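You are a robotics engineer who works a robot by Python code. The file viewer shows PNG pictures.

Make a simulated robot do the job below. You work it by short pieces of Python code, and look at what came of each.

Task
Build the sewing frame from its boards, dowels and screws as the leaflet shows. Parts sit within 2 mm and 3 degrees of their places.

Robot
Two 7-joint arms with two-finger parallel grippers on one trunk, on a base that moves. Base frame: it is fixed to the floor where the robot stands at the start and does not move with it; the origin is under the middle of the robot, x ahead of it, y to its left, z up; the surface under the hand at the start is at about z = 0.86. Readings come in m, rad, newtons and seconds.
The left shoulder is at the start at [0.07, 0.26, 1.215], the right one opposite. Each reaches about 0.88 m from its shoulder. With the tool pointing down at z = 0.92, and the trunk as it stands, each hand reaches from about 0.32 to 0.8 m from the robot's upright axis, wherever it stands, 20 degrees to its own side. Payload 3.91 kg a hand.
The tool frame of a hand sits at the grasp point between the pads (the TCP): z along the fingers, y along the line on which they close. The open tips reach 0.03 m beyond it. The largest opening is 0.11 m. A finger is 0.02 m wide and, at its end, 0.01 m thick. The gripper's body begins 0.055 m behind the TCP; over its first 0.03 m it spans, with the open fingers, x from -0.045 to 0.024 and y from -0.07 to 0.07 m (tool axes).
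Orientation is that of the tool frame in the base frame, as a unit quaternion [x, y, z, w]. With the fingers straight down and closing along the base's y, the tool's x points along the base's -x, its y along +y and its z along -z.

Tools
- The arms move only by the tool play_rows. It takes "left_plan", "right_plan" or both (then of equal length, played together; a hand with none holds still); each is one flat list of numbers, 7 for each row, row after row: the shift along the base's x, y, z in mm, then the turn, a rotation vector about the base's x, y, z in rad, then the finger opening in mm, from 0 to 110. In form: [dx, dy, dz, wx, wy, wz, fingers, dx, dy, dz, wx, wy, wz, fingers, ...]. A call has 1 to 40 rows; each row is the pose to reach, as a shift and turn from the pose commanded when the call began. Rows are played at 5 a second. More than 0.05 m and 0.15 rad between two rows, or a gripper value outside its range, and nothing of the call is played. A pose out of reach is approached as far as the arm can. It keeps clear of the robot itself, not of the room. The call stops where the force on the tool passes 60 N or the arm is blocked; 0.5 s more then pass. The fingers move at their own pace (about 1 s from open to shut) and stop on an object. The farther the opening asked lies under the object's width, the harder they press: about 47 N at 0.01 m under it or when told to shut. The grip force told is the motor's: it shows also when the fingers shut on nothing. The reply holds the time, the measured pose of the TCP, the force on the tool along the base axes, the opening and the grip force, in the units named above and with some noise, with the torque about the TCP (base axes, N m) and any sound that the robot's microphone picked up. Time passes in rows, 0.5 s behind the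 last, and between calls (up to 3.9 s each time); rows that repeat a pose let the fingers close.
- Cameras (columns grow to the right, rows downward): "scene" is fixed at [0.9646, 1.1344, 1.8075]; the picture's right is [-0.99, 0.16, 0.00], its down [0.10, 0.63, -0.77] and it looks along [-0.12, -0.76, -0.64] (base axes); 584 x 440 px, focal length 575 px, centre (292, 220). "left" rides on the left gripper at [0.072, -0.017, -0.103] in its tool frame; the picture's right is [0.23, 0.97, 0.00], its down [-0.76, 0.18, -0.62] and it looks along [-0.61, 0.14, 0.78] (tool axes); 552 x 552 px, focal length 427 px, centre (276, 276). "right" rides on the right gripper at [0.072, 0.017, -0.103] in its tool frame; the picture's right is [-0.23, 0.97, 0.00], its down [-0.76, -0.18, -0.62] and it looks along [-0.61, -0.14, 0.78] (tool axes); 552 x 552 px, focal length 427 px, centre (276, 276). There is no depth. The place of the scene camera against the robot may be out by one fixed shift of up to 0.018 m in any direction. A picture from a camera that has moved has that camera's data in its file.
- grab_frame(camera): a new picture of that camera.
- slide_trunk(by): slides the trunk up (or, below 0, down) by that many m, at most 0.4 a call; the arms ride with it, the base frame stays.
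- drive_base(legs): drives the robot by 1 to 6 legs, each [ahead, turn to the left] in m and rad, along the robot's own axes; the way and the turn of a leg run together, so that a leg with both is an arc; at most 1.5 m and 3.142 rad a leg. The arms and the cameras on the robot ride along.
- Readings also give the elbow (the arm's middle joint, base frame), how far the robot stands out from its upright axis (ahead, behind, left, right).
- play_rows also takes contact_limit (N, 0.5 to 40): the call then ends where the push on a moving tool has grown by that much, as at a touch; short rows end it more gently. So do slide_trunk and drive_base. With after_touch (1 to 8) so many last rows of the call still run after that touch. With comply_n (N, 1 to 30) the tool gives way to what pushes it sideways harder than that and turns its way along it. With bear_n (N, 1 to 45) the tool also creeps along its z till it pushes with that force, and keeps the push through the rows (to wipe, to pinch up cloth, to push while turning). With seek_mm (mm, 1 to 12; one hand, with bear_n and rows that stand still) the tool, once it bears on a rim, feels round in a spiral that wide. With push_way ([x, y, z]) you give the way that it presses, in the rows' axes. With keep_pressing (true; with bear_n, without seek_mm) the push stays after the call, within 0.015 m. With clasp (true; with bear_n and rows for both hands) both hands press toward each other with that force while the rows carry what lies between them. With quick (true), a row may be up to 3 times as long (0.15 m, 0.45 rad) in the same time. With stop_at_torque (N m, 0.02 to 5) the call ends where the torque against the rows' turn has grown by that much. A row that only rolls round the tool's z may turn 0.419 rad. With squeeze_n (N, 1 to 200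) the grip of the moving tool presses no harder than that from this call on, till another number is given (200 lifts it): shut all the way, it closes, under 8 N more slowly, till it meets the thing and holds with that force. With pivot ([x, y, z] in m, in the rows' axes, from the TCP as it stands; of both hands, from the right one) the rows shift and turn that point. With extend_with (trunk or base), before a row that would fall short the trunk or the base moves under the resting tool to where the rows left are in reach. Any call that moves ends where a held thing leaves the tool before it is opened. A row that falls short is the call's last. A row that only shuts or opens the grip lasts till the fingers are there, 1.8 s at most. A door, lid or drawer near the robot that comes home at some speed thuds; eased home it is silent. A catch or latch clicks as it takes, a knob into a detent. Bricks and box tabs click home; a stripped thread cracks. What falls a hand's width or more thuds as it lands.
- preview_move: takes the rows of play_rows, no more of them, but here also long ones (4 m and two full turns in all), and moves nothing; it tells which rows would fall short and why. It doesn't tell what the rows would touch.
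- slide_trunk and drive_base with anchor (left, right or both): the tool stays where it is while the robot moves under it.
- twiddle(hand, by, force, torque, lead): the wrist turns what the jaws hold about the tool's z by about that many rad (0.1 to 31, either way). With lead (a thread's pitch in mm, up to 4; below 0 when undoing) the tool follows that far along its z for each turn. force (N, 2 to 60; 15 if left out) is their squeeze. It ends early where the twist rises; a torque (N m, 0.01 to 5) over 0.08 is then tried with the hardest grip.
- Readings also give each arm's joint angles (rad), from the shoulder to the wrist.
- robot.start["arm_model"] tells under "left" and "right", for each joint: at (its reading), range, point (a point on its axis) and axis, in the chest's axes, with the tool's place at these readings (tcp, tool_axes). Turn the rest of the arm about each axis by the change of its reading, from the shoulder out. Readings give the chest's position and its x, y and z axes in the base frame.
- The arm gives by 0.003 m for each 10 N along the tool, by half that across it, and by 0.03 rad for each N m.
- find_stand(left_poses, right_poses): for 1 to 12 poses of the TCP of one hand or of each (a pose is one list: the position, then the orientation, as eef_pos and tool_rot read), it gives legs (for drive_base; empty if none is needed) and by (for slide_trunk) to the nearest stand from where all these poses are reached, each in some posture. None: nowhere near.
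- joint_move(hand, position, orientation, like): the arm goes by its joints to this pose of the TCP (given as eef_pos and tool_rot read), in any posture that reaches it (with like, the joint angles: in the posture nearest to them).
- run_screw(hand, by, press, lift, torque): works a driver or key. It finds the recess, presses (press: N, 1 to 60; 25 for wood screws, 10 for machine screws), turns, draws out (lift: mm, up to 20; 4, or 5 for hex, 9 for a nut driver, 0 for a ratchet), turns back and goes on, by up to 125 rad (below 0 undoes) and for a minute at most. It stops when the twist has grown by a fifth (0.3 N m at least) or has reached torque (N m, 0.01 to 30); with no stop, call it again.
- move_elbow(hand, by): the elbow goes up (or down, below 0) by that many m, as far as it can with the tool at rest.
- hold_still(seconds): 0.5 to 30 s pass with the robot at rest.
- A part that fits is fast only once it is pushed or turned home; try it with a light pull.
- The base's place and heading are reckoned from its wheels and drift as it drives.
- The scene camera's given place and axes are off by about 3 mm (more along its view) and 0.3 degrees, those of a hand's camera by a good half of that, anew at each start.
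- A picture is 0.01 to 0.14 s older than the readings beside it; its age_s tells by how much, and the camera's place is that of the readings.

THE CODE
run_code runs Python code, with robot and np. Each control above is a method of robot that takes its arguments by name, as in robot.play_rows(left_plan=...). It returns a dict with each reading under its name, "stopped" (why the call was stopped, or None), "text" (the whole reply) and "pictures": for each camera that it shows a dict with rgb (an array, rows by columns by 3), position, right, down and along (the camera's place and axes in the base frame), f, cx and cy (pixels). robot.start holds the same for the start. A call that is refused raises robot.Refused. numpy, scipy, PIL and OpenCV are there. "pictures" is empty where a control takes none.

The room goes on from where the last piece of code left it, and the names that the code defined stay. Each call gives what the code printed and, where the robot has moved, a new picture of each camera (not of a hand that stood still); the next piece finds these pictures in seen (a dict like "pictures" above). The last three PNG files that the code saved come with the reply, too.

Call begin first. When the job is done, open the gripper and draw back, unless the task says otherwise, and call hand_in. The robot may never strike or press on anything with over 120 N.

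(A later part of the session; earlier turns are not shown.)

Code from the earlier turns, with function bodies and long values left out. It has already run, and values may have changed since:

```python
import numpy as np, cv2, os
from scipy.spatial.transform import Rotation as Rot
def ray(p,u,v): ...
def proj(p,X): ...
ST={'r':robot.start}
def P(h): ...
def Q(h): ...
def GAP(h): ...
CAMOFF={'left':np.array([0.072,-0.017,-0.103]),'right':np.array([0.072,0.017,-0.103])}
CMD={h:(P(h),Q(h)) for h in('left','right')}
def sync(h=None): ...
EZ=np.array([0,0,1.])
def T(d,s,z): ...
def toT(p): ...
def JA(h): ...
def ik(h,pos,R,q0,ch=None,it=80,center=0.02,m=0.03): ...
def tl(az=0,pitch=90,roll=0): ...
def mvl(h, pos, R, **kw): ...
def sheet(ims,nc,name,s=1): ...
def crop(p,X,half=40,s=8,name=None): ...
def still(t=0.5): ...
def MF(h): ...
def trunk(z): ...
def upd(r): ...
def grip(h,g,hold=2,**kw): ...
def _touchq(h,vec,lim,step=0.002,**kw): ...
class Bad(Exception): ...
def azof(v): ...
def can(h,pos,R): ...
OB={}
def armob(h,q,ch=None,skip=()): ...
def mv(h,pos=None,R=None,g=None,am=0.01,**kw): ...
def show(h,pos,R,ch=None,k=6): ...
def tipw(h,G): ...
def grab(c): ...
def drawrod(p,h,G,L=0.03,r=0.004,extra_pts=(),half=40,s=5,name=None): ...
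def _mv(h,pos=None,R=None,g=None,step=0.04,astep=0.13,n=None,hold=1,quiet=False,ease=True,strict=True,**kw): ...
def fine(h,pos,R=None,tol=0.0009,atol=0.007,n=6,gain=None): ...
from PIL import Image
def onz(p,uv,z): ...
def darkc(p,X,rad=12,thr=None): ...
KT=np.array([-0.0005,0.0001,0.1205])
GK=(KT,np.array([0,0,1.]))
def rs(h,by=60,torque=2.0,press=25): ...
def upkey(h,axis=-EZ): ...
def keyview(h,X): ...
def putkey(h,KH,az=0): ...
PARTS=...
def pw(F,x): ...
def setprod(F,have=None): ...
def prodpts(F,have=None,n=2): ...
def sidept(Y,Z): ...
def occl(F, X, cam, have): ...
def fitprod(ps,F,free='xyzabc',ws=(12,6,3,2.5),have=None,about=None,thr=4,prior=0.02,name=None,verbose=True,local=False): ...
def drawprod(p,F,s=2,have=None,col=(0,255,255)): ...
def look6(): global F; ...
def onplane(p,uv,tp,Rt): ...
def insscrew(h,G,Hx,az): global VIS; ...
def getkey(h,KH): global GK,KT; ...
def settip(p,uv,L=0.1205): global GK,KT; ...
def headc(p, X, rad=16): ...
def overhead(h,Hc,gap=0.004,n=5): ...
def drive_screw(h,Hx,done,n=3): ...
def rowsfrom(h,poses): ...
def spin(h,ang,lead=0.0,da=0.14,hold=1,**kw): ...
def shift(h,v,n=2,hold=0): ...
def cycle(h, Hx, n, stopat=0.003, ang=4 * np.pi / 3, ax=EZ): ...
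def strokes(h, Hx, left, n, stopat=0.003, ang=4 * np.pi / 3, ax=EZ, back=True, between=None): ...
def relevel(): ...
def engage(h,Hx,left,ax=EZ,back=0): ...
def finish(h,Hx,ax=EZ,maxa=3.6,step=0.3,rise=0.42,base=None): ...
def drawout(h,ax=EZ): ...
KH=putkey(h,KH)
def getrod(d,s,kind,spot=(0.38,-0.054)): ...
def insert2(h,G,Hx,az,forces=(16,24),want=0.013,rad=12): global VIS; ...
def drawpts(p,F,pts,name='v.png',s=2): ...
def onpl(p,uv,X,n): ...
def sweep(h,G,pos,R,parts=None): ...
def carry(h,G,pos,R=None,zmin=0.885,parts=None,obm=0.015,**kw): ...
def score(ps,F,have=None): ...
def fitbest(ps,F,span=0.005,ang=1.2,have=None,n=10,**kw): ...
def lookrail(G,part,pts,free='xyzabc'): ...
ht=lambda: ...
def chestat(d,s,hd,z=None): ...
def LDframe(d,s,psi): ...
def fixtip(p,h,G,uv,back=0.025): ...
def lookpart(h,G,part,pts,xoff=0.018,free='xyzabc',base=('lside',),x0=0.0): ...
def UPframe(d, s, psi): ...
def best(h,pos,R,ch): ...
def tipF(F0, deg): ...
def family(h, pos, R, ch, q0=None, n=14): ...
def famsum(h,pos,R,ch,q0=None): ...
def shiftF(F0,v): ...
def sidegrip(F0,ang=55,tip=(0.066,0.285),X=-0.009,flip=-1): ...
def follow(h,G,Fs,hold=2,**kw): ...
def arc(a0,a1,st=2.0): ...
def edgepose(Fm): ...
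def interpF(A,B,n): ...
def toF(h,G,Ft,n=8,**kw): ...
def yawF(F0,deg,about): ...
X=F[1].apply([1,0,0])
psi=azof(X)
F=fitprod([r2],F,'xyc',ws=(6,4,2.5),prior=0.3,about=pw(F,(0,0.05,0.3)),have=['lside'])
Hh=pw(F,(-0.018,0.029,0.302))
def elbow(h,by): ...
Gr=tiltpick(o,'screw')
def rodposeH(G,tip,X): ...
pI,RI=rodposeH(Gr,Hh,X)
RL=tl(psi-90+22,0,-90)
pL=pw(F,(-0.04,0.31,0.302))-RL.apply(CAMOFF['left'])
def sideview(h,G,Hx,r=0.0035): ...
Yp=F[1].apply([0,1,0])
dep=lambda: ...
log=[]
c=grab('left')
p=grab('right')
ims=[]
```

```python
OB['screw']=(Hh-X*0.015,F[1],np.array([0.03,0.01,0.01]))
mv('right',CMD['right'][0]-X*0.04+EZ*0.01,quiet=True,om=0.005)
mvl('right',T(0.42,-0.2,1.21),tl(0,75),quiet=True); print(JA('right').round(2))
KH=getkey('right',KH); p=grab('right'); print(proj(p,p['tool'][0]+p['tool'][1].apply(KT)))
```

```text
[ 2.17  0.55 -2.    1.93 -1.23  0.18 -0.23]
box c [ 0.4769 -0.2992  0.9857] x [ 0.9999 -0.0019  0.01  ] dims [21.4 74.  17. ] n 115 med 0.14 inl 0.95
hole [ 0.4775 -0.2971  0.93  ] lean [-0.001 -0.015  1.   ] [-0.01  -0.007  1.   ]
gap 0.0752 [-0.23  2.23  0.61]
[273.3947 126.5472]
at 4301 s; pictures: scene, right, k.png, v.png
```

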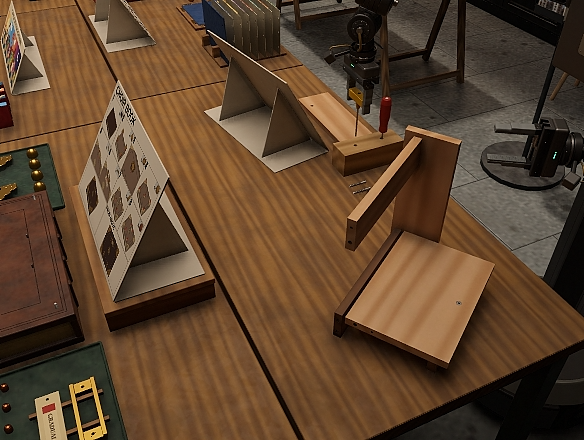

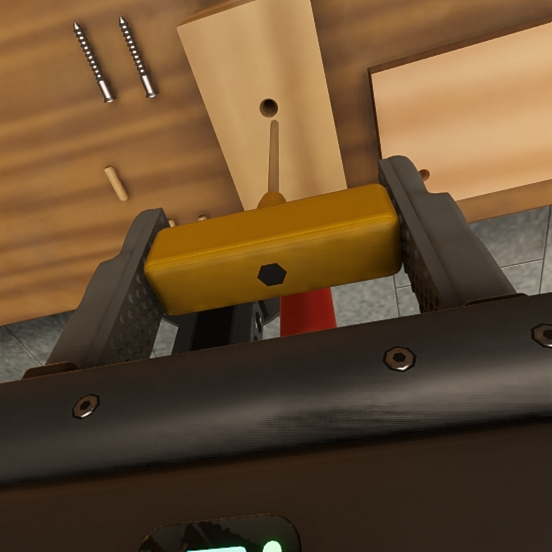

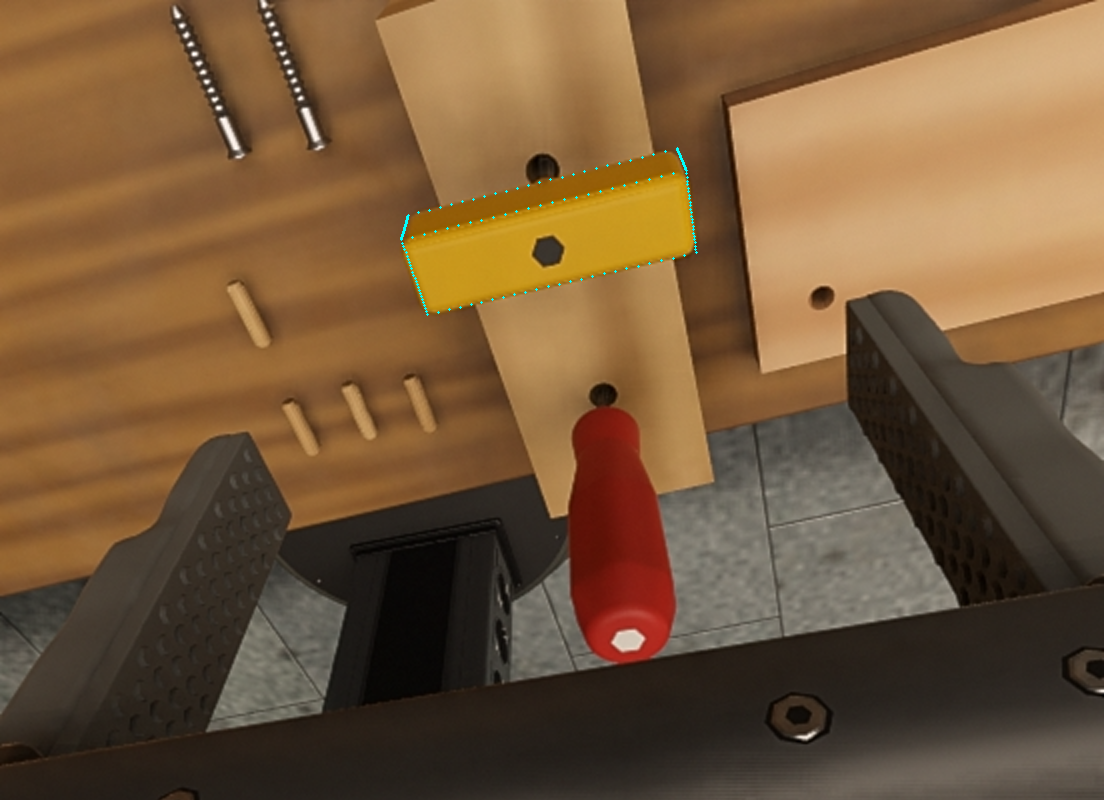

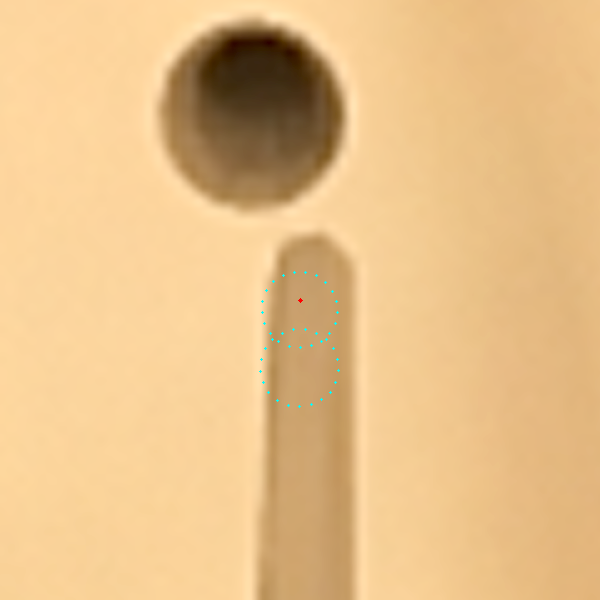

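```python
settip(p,(274.9,123.35))
mv('right',CMD['right'][0]+EZ*0.09,quiet=True)
trunk(1.42); print(toT(P('right')),toT(P('left')))
RK0=tl(psi,0,25); pK=Hh-X*0.065-RK0.apply(KT); print(toT(pK)); show('right',pK,RK0,k=4)
way=[(T(0.40,-0.17,1.26),tl(psi,60)),(T(0.385,-0.09,1.21),tl(psi,25,10)),(pK,RK0)]
q=JA('right')
for pos,R in way:
    q,e=ik('right',pos,R,q,center=0.0,it=60); print(q.round(2),round(e,4),armob('right',q),toT(pos+R.apply(KT)).round(3))
```

```text
KT [ -0.7   0.8 120.5]
[ 0.4754 -0.2996  1.2572] [0.3994 0.1546 1.2687]
[ 0.3805 -0.0542  1.163 ]
   [ 0.61  0.69 -1.44  2.14  0.67 -0.44 -2.16] 0.37 [ 0.12 -0.45  1.17] (0.14, 'red')
   [ 0.23  0.55 -0.84  2.15  0.2  -0.41 -2.24] 0.37 [ 0.04 -0.4   1.1 ] (0.143, 'red')
[ 2.06  0.74 -2.01  2.16 -0.91 -0.12 -0.8 ] 0.0 (0.311, 'red') [ 0.449 -0.136  1.155]
[ 1.36  0.85 -1.79  2.34 -0.08 -0.9  -1.43] 0.0 (0.205, 'red') [ 0.474 -0.027  1.158]
[ 0.72  0.7  -1.61  2.14  0.79 -0.45 -2.14] 0.0 (0.138, 'red') [0.478 0.016 1.162]
at 4305 s; pictures: scene, right, left
```

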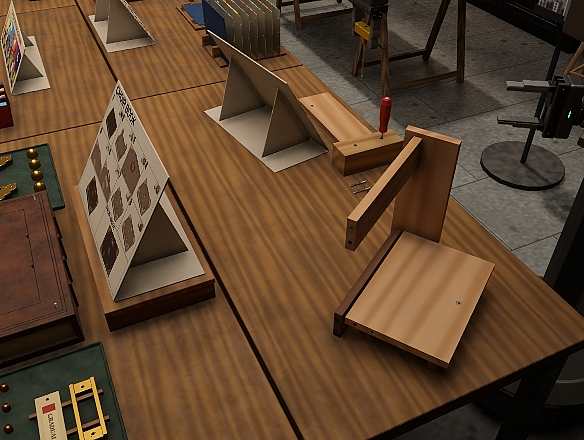

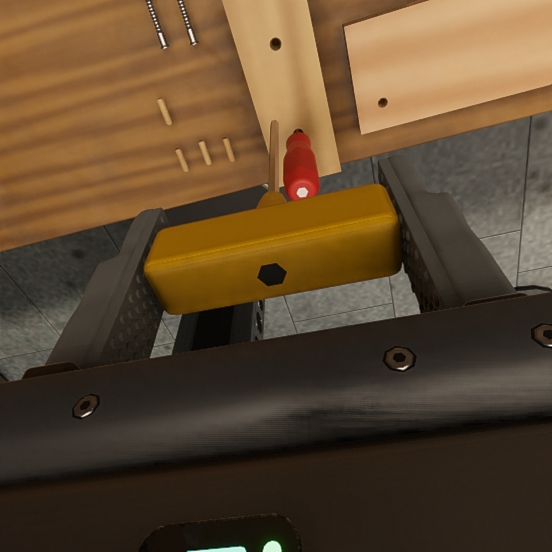

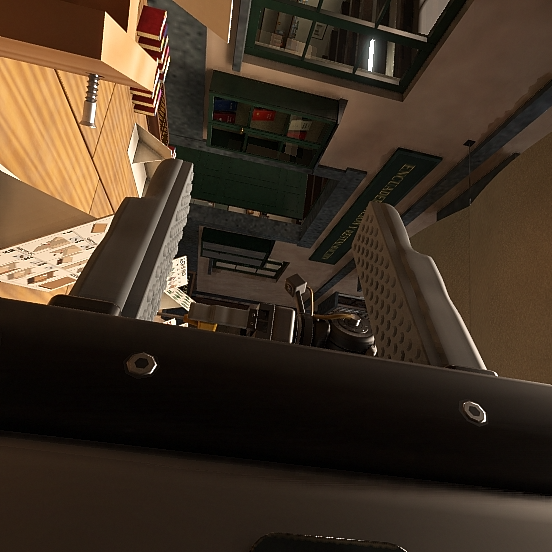

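```python
for pos,R in way:
    mvl('right',pos,R,quiet=True,step=0.025,astep=0.09); print(JA('right').round(2))
RL=tl(psi-90+22,0,-90); pL=pw(F,(-0.05,0.31,0.302))-RL.apply(CAMOFF['left']); mv('left',pL,RL,quiet=True,hold=3)
pK=Hh-X*0.040-RK0.apply(KT); mv('right',pK,RK0,quiet=True,hold=3,step=0.01); print(fine('right',pK,RK0))
Hc=Hh-X*0.029
p=grab('right'); c=grab('left')
im=drawrod(c,'right',GK,r=0.002,half=100,s=4,extra_pts=[Hc,tipw('right',GK)-Q('right').apply([0,0,0.05]),P('right')+0.4*(tipw('right',GK)-P('right'))])
sheet([drawrod(p,'right',GK,r=0.002,half=40,s=10,extra_pts=[Hc]),im],2,'v.png'); print(F[1].inv().apply(tipw('right',GK)-Hc)*1000)
```

```text
[ 2.06  0.74 -2.    2.16 -0.93 -0.12 -0.79]
[ 1.39  0.85 -1.82  2.34 -0.06 -0.89 -1.44]
[ 0.73  0.7  -1.63  2.13  0.8  -0.44 -2.14]
[ 1.8 -0.2  0.2]
[-9.7653 -1.2195  0.1997]
at 4323 s; pictures: scene, right, left, v.png
```

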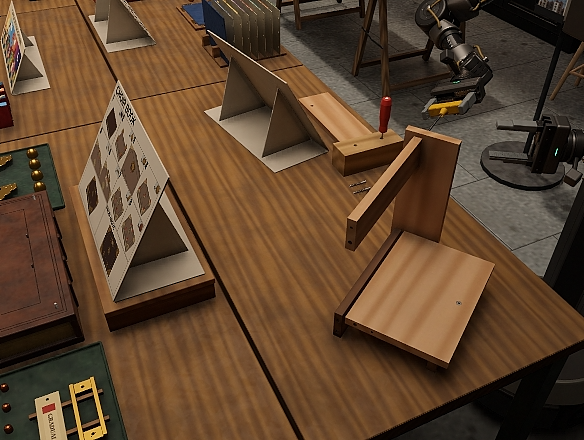

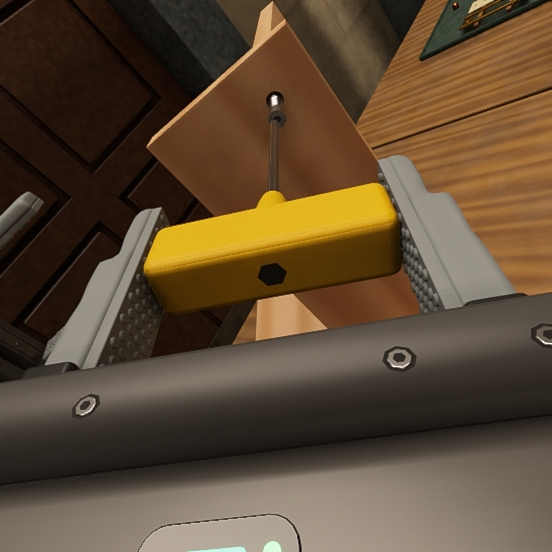

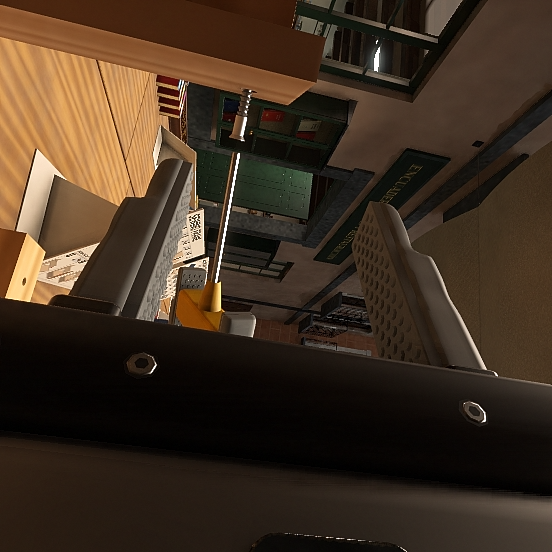

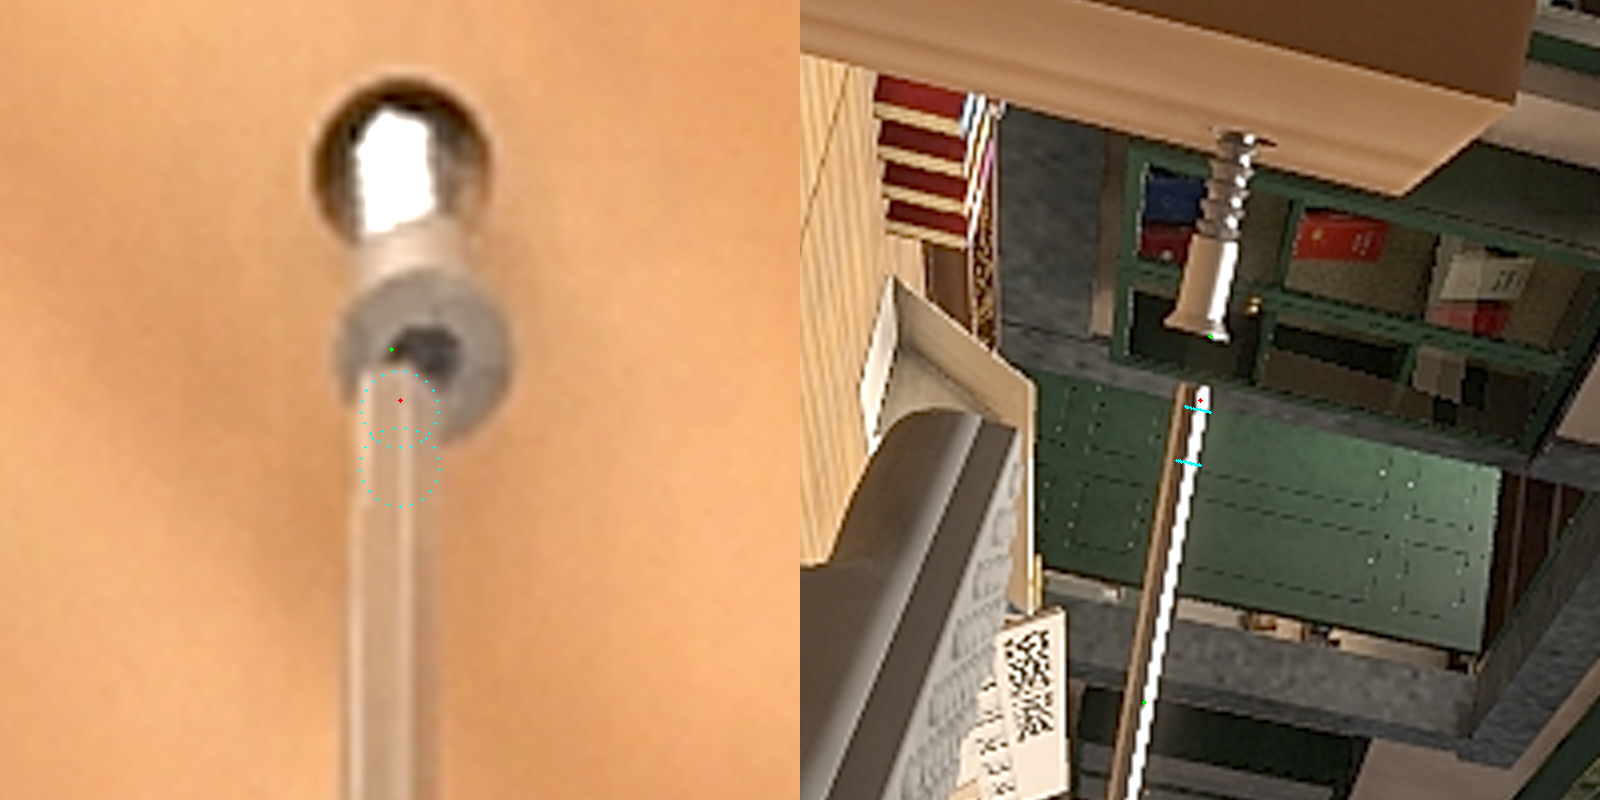

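```python
shift('right',-X*0.015,n=2,hold=1)
RL=tl(psi-90,0,-90)
mvl('left',pw(F,(0.0,0.2,0.29)),RL,g=100,quiet=True); mv('left',pw(F,(0.07,0.19,0.285)),RL,quiet=True); mv('left',pw(F,(0.07,0.10,0.285)),RL,quiet=True,hold=3); fine('left',pw(F,(0.07,0.10,0.285)),RL,n=3)
l1=grab('left'); Fl=fitprod([l1],F,'xyzabc',ws=(6,4,2.5),prior=0.3,about=pw(F,(0.07,0.029,0.285)),have=['bar','lside'],local=True,name='v.png')
pb=pw(Fl,(0.07,0.040,0.285))
r=_touchq('left',pb-CMD['left'][0],3,step=0.004); print(r['stopped'],fine('left',pb,RL,n=3),MF('left').round(1))
```

```text
fit {'x': 0.8, 'y': 0.6, 'z': -0.8, 'a': 0.7, 'b': 0.1, 'c': 0.5} n 99 med 0.16 inl 0.94
None [-1.2 -0.1  0. ] [-0.1  0.2 -0. ]
at 4338 s; pictures: scene, right, left, v.png
```

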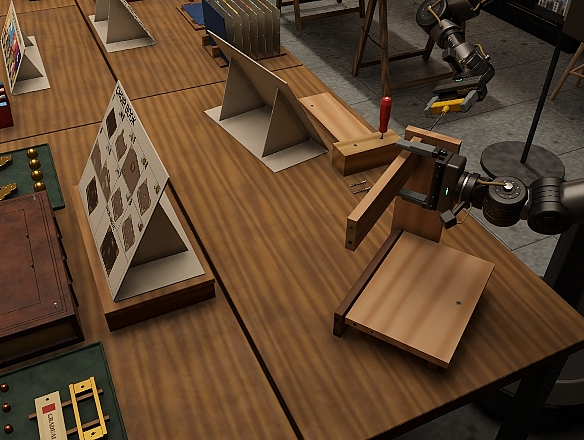

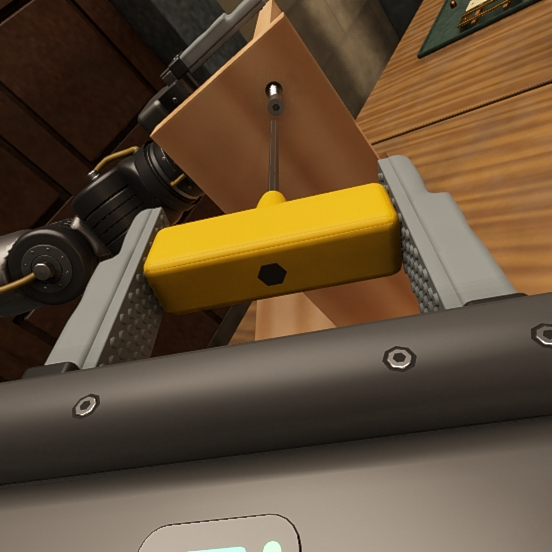

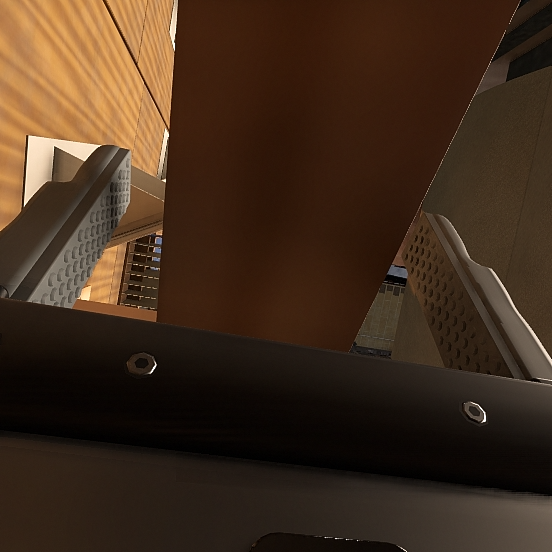

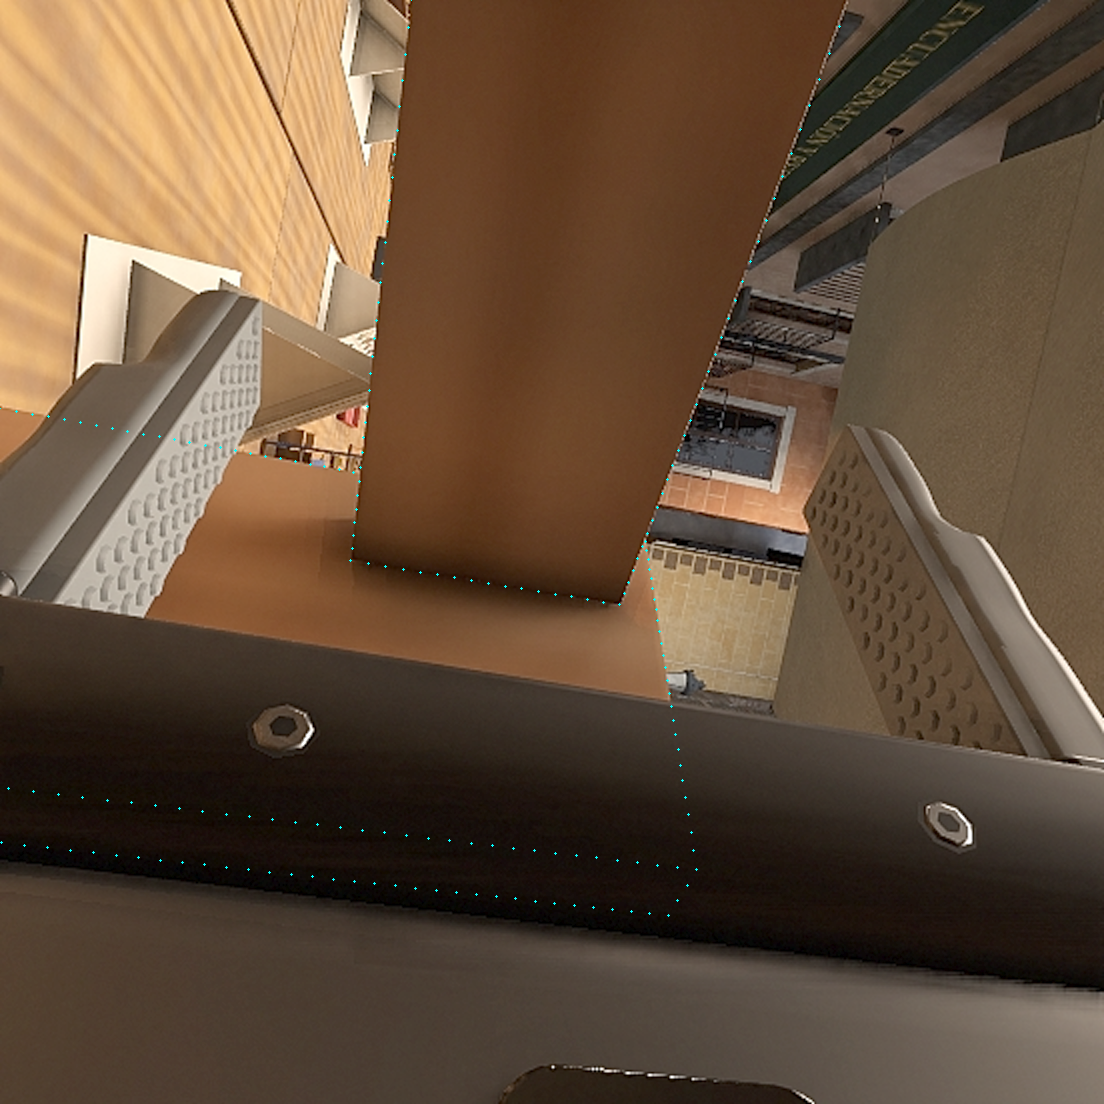

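```python
for g in (78,72,0):
    grip('left',g,hold=3); still(); print(g,GAP('left'),F[1].inv().apply(MF('left')).round(1),F[1].inv().apply(ST['r']['left_wrist_torque']).round(2))
sync('left'); pL0,RL0=P('left'),Q('left')
p=grab('right'); F=fitprod([p],F,'xy',ws=(5,3,2.5),prior=0.3,have=['lside']); Hh=pw(F,(-0.018,0.029,0.302)); Hc=Hh-X*0.029
uv=headc(p,Hc,15); o_,d_=ray(p,*uv); Hm=o_+d_*((Hc-o_)@X)/(d_@X); print('head off',(F[1].inv().apply(Hm-Hc)*1000).round(1))
drawrod(p,'right',GK,r=0.002,half=45,s=10,extra_pts=[Hc,Hm,Hh],name='v.png')
```

```text
78 0.0777 [0.  0.1 0.3] [-0.02  0.01  0.  ]
72 0.072 [-0.1 -0.2  0. ] [ 0.03 -0.02  0.  ]
0 0.0698 [-0.5  0.4  0.7] [-0.08  0.01  0.16]
fit {'x': 3.9, 'y': 9.8} n 78 med 0.33 inl 0.95
head off [ 0.  -8.8  3.6]
at 4343 s; pictures: scene, left, v.png
```

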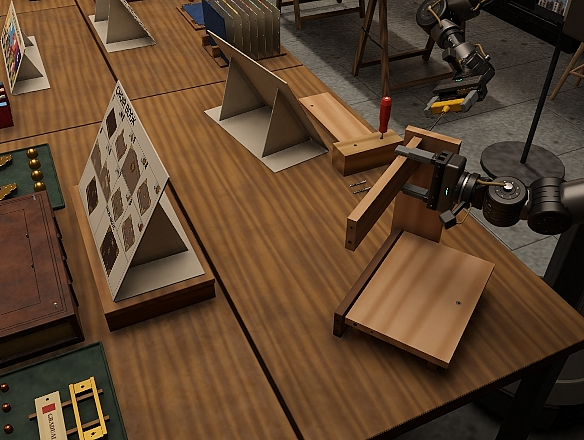

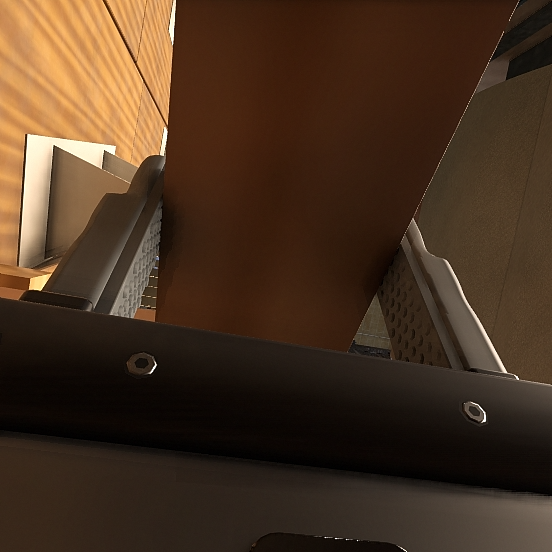

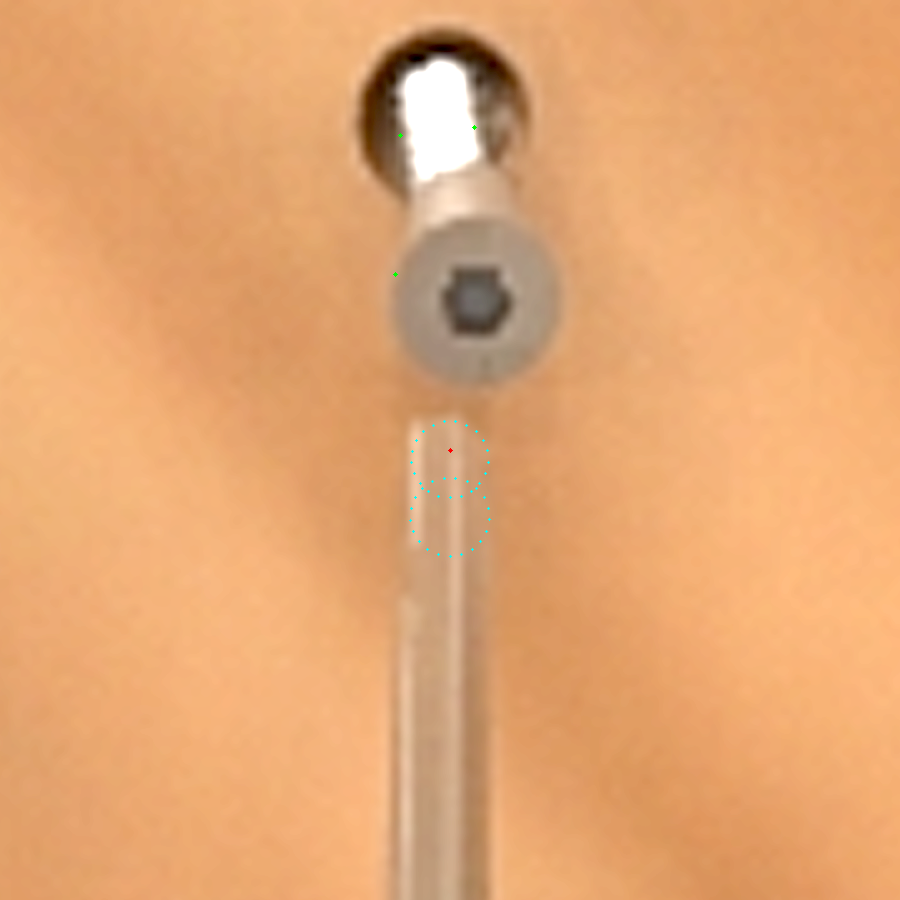

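```python
F=(OB['lside'][0]-OB['lside'][1].apply(PARTS['lside'][0]),OB['lside'][1]); Hh=pw(F,(-0.018,0.029,0.302)); Hc=Hh-X*0.029
headc_old=headc
from scipy.ndimage import map_coordinates
def headc(p,Xc,rad=16):
    u,v=proj(p,Xc); r0=0.0051*427/((Xc-p['position'])@p['along']); im=p['rgb'].astype(float)
    g=np.clip(im[...,2]/(im[...,0]+8),0,1); ui,vi=int(u),int(v); w=g[vi-30:vi+30,ui-30:ui+30]; lo=np.percentile(w,30); g=np.clip(g,lo,lo+0.22); br=im.min(2)
    an=np.radians(np.r_[np.arange(-50,62,7),np.arange(118,232,7)]); lim=min(rad,9)
    du,dv=np.meshgrid(np.arange(-lim,lim+.01,0.25),np.arange(-lim,lim+.01,0.25)); U=(u+du).ravel()[:,None]; V=(v+dv).ravel()[:,None]
    S=lambda A,k,a=an:map_coordinates(A,[V+k*r0*np.sin(a)*1.04-0.5,U+k*r0*np.cos(a)-0.5],order=1)
    sc=(S(g,0.85)+S(g,0.68)-S(g,1.15)-S(g,1.32)).mean(1)/2-0.3*(S(br,0.5,np.radians(np.arange(0,360,30)))>235).mean(1)
    i=sc.argmax(); return np.array([U[i,0],V[i,0]])
uv=headc(p,Hc,15); o_,d_=ray(p,*uv); Hm=o_+d_*((Hc-o_)@X)/(d_@X); print('head off',(F[1].inv().apply(Hm-Hc)*1000).round(1))
drawrod(p,'right',GK,r=0.002,half=45,s=10,extra_pts=[Hm],name='v.png')
u0=proj(p,p['tool'][0]+p['tool'][1].apply(KT))-45
A=onpl(p,u0+np.array([441,299])/10,Hc,X); B=onpl(p,u0+np.array([512,301])/10,Hc,X); v=p['tool'][1].inv().apply(B-A); print('socket vertex vs tool y',np.degrees(np.arctan2(-v[0],v[1])))
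Image.fromarray(cv2.resize(p['rgb'][250:300,245:300],None,fx=10,fy=10,interpolation=cv2.INTER_CUBIC)).save('k.png')
print(proj(p,p['tool'][0]+p['tool'][1].apply([0,0.0045,-0.0105])),proj(p,p['tool'][0]+p['tool'][1].apply([0,-0.0045,-0.0105])))
```

```text
head off [ 0.  -1.8 -1.4]
socket vertex vs tool y 14.982122003956425
[286.5869 275.7364] [256.0214 281.4388]
at 4343 s; pictures: v.png, k.png
```

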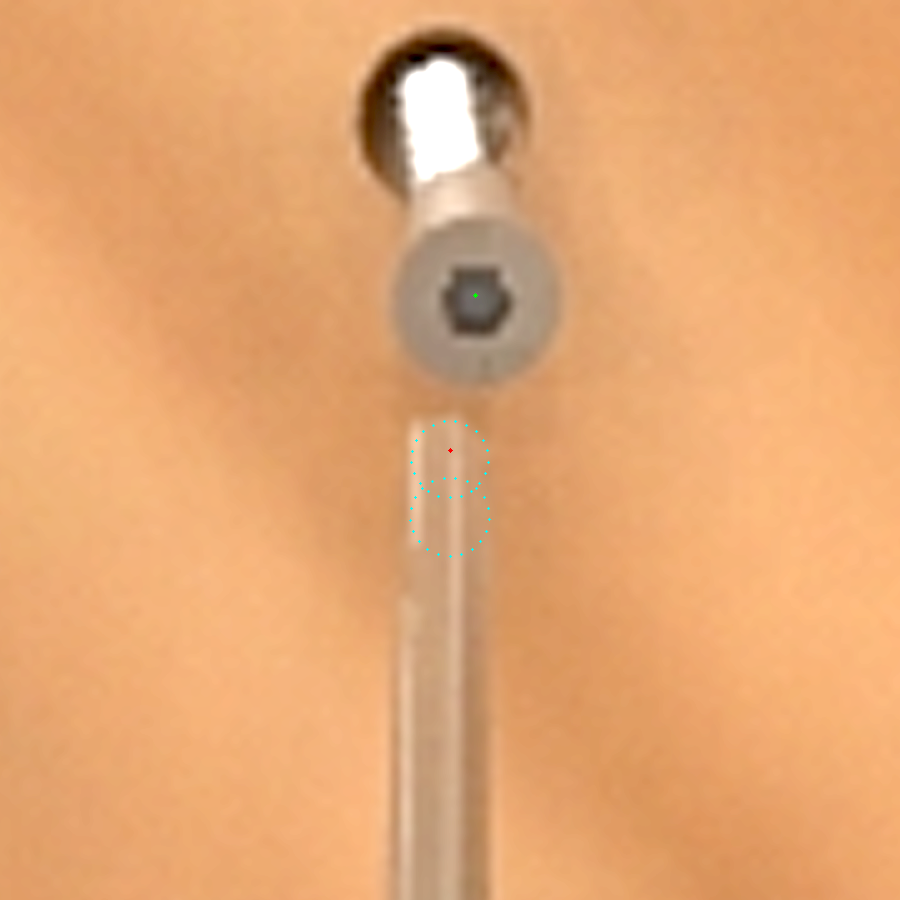

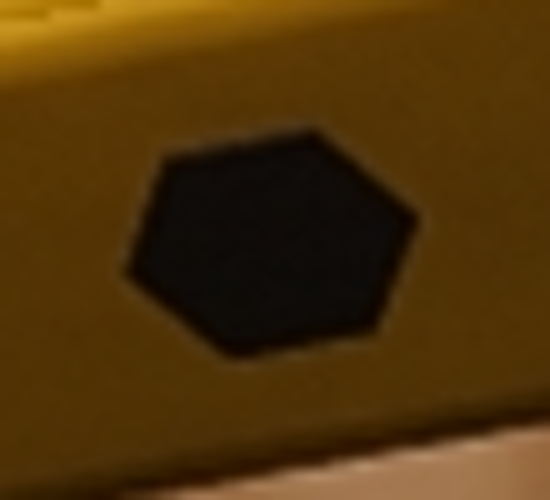

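```python
ax=-X; Hx=Hh+ax*0.0015-EZ*0.0005+F[1].apply([0,-0.0015,0]); left=0.029
spin('right',0.26,hold=2); still(); CMD['right']=(P('right'),CMD['right'][1])
def aimkey(h,Hc,ax,gap=0.004,n=6,tol=0.0005):
    g=(tipw(h,GK)-Hc)@ax
    if abs(g-gap)>0.0012: shift(h,-ax*(g-gap),n=max(2,int(abs(g-gap)/0.006)),hold=3)
    for k in range(n):
        p=grab(h); t=p['tool'][0]+p['tool'][1].apply(KT); Hm=onpl(p,headc(p,Hc,15),Hc,ax); e=Hm-t; e-=ax*(e@ax)
        if np.linalg.norm(e)<tol or np.linalg.norm(e)>0.008: break
        shift(h,e*0.7,n=1,hold=3)
    return p,Hm,e,(t-Hc)@ax
p,Hm,e,g=aimkey('right',Hx+ax*left,ax,gap=0.005); print((e*1000).round(1),g,(F[1].inv().apply(Hm-Hx)*1000).round(1),np.degrees(toT(np.cross(Q('right').apply([0,0,1]),X))).round(2))
drawrod(p,'right',GK,r=0.002,half=30,s=14,extra_pts=[Hm],name='v.png')
```

```text
[ 0.3 -0.3  0.1] 0.005119561018077596 [-29.   -0.2  -1.2] [-0.02  0.03 -0.18]
at 4350 s; pictures: scene, right, v.png
```

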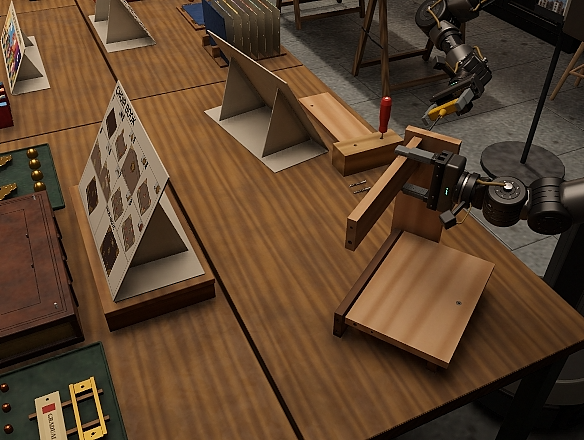

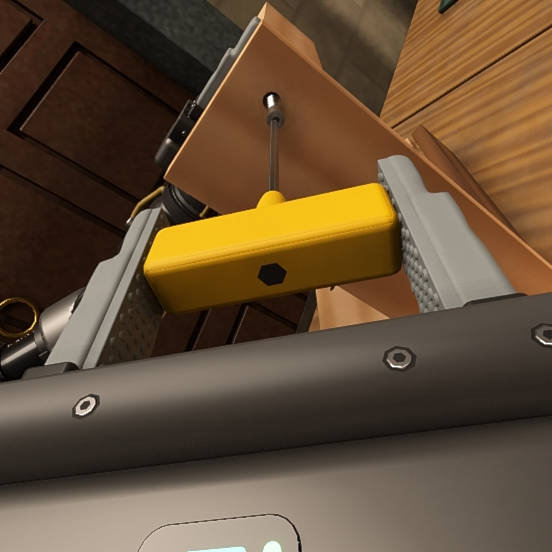

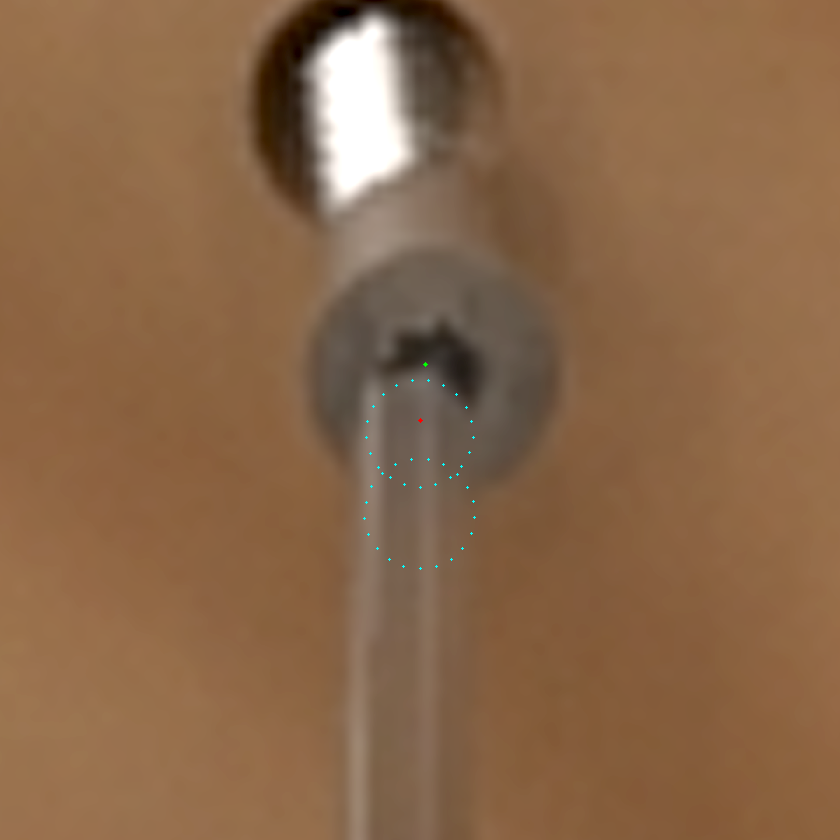

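```python
shift('right',Q('right').apply([-0.0001,0.0004,0]),n=1,hold=2)
r=_touchq('right',X*0.014,3.5,step=0.001); still(); got=left-(tipw('right',GK)-Hx)@ax; print('in %.1f'%(got*1000),F[1].inv().apply(MF('right')).round(1),F[1].inv().apply(MF('left')).round(1))
p=grab('right'); drawrod(p,'right',GK,r=0.002,half=30,s=14,name='v.png')
```

```text
in 2.3 [-0.6 -0.   0.2] [0.1 0.1 0.2]
at 4354 s; pictures: scene, right, v.png
```

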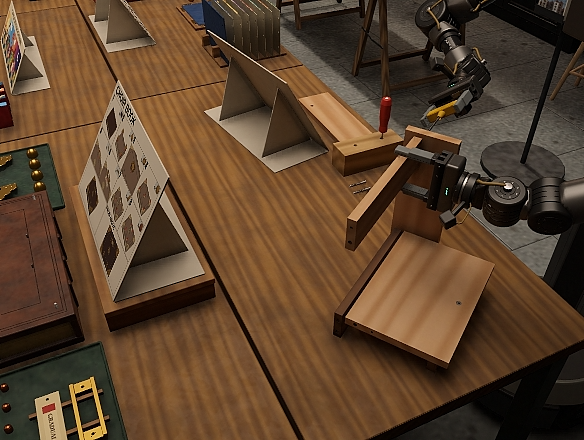

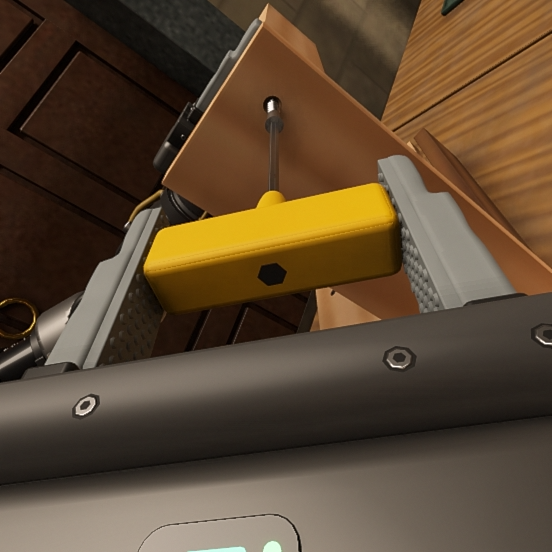

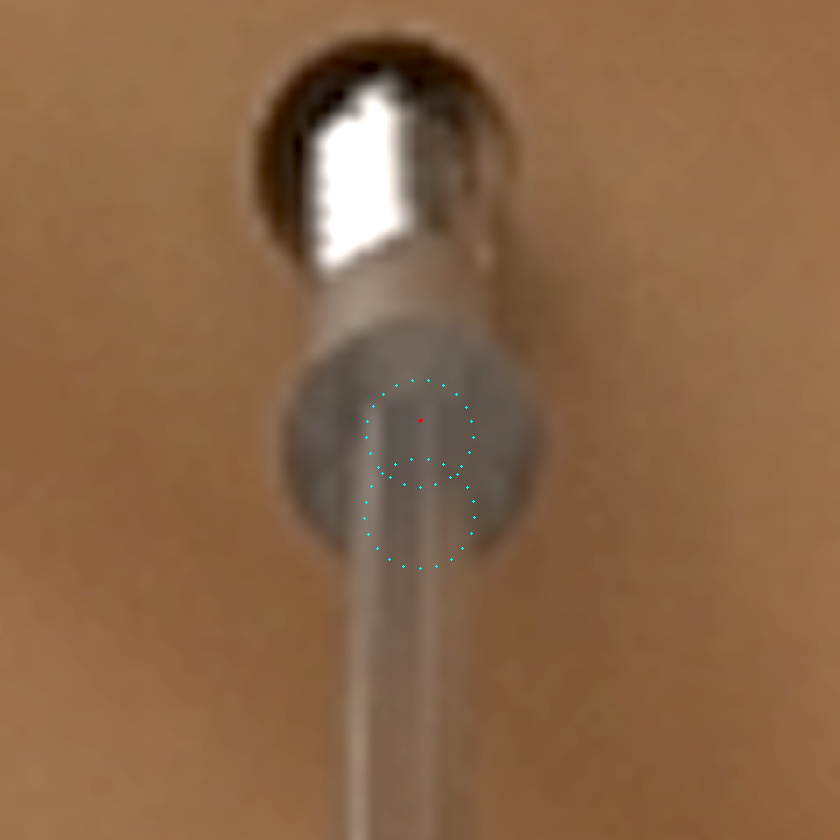

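```python
def st():
    Ri=F[1].inv(); r=ST['r']
    print('R F',Ri.apply(MF('right')).round(1),'T',Ri.apply(r['right_wrist_torque']).round(2),'| L F',Ri.apply(MF('left')).round(1),'T',Ri.apply(r['left_wrist_torque']).round(2),'L off',(Ri.apply(P('left')-pL0)*1000).round(1),np.degrees(Ri.apply((Q('left')*RL0.inv()).as_rotvec())).round(1),'tip',(Ri.apply(tipw('right',GK)-Hx)*1000).round(1),'j7 %.2f'%JA('right')[6])
shift('right',X*0.005,n=2,hold=2); still(); st()
for k in range(2):
    lg=spin('right',2*np.pi/3,lead=0.003,hold=2); still(); st()
p=grab('right'); drawrod(p,'right',GK,r=0.002,half=30,s=14,name='v.png')
```

```text
R F [-10.    0.5   1. ] T [ 0.02 -0.25  0.1 ] | L F [ 4.  -1.   0.3] T [-0.05  0.11 -0.02] L off [ 1.6 -1.3  0. ] [-0.   0.5  0.3] tip [-25.4   0.1  -0.9] j7 -1.79
R F [-10.8   0.2   1.5] T [-0.14 -0.27  0.01] | L F [ 5.1 -1.  -0.1] T [0.11 0.11 0.01] L off [ 1.7 -1.1 -0.6] [0.1 0.5 0.4] tip [-23.1   0.9  -1.6] j7 0.26
R F [-11.9   1.4   2.8] T [-0.18 -0.48  0.15] | L F [ 6.3 -1.7  0. ] T [0.17 0.07 0.02] L off [ 1.9 -1.1 -0.6] [0.2 0.4 0.4] tip [-22.2   1.    0.8] j7 2.29
at 4364 s; pictures: scene, right, v.png
```

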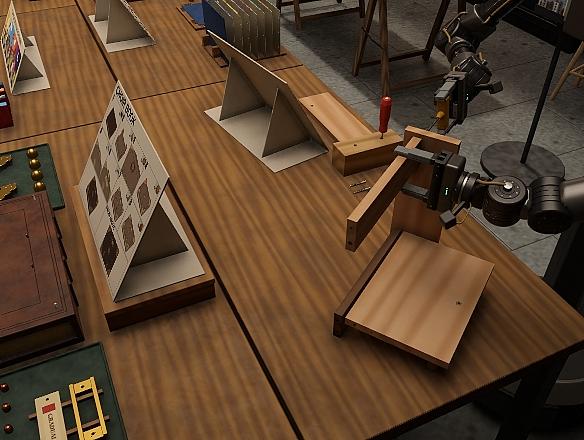

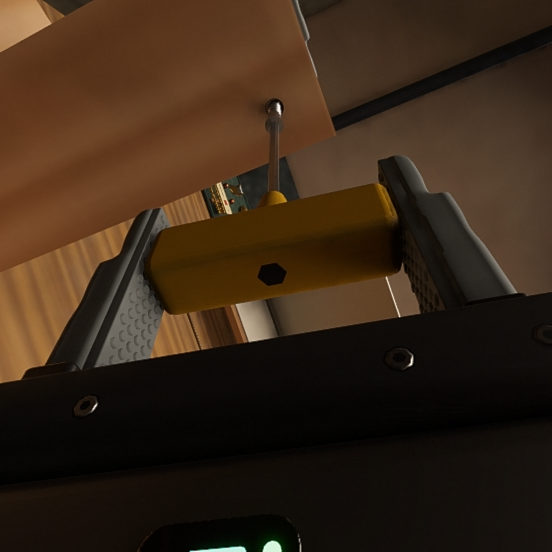

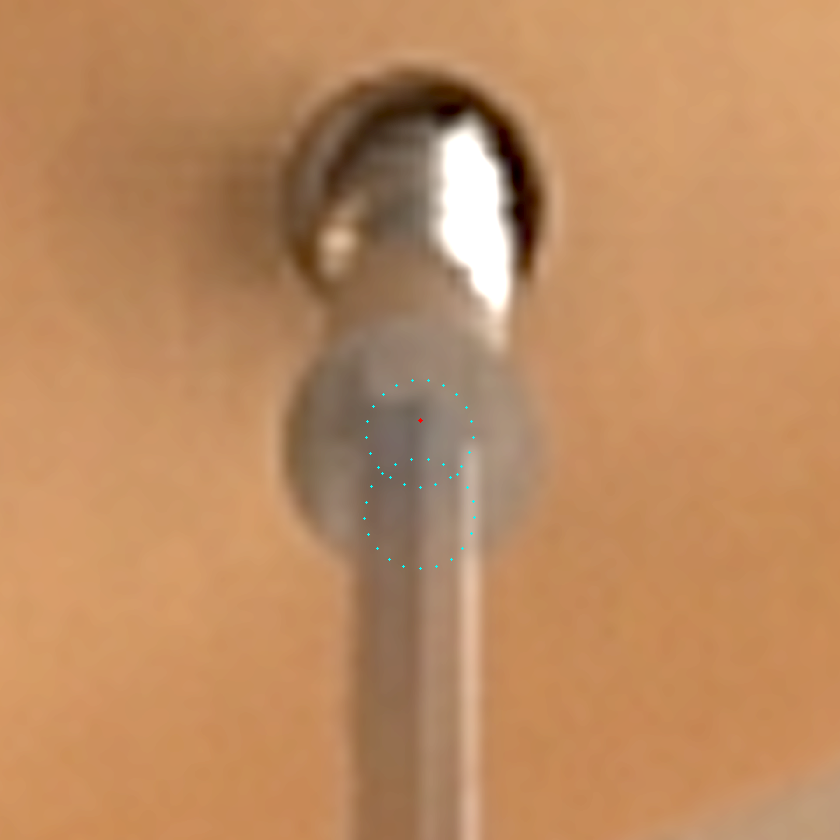

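```python
def hx(): return Hx+(P('left')-pL0)
def stroke2(left,ax,ang=4*np.pi/3,stopat=0.003,press=0.004,h='right'):
    # starts with the key drawn out at the end of a stroke
    spin(h,-ang+0.03,hold=3); still(); CMD[h]=(P(h),CMD[h][1])
    v=np.cross(Q(h).apply([0,0,1]),-ax)
    if np.linalg.norm(v)>0.012: upkey(h,-ax)
    p,Hm,e,g=aimkey(h,hx()+ax*left,ax,gap=0.004,tol=0.0006)
    if np.linalg.norm(e)>0.002: drawrod(p,h,GK,r=0.002,half=30,s=14,extra_pts=[Hm],name='v.png'); raise Bad('no aim %s'%e)
    _touchq(h,-ax*0.013,3,step=0.0012); still(); got=left-(tipw(h,GK)-hx())@ax
    if got>0.0058: shift(h,ax*0.015); raise Bad('missed the head %.4f'%got)
    shift(h,-ax*(press+max(0,0.0028-got))); a=min(ang,(left-stopat)/0.003*2*np.pi+0.3); lg=spin(h,a,lead=0.003); still()
    new=(tipw(h,GK)-hx())@ax+0.003; Ri=F[1].inv()
    print('left %.1f aim %.1f in %.1f -> %.1f'%(left*1000,np.linalg.norm(e)*1000,got*1000,new*1000),'tq',[l[0] for l in lg],'F',Ri.apply(MF(h)).round(1),'L',(Ri.apply(P('left')-pL0)*1000).round(1),np.degrees(Ri.apply((Q('left')*RL0.inv()).as_rotvec())).round(1),'j7 %.2f'%JA(h)[6])
    drawout(h,ax); return 0.5*(new+left-a*0.003/(2*np.pi)),a
drawout('right',ax); still(); st(); left=0.027
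for i in range(3): left,a=stroke2(left,ax)
still(); st(); p=grab('right'); drawrod(p,'right',GK,r=0.002,half=30,s=14,name='v.png')
```

```text
R F [ 0.  -0.1 -0.6] T [ 0.03 -0.02 -0.04] | L F [ 2.6 -0.5  1.2] T [0.08 0.01 0.08] L off [ 1.7 -1.1 -0.6] [0.  0.4 0.3] tip [-27.   -2.5  -3.9] j7 2.25
left 27.0 aim 0.5 in 3.0 -> 25.7 tq [-0.24, -0.29] F [-8.9  0.3 -0.3] L [ 2.  -1.2 -0.7] [0.2 0.4 0.4] j7 2.27
left 25.4 aim 0.2 in 3.6 -> 24.3 tq [-0.31, -0.35] F [-8.7  0.5  0.4] L [ 3.6 -1.3  0.9] [0.6 0.6 0.5] j7 2.22
left 23.8 aim 0.3 in 3.1 -> 22.1 tq [-0.37, -0.39] F [-6.5  0.9 -0.2] L [ 3.6 -1.5  0.9] [0.6 0.7 0.5] j7 2.21
R F [ 0.   0.  -0.8] T [0.01 0.01 0.03] | L F [1.  0.4 1.4] T [0.08 0.03 0.04] L off [ 3.5 -1.3  0.9] [0.4 0.5 0.5] tip [-23.   -1.6   1.4] j7 2.17
at 4440 s; pictures: scene, right, v.png
```

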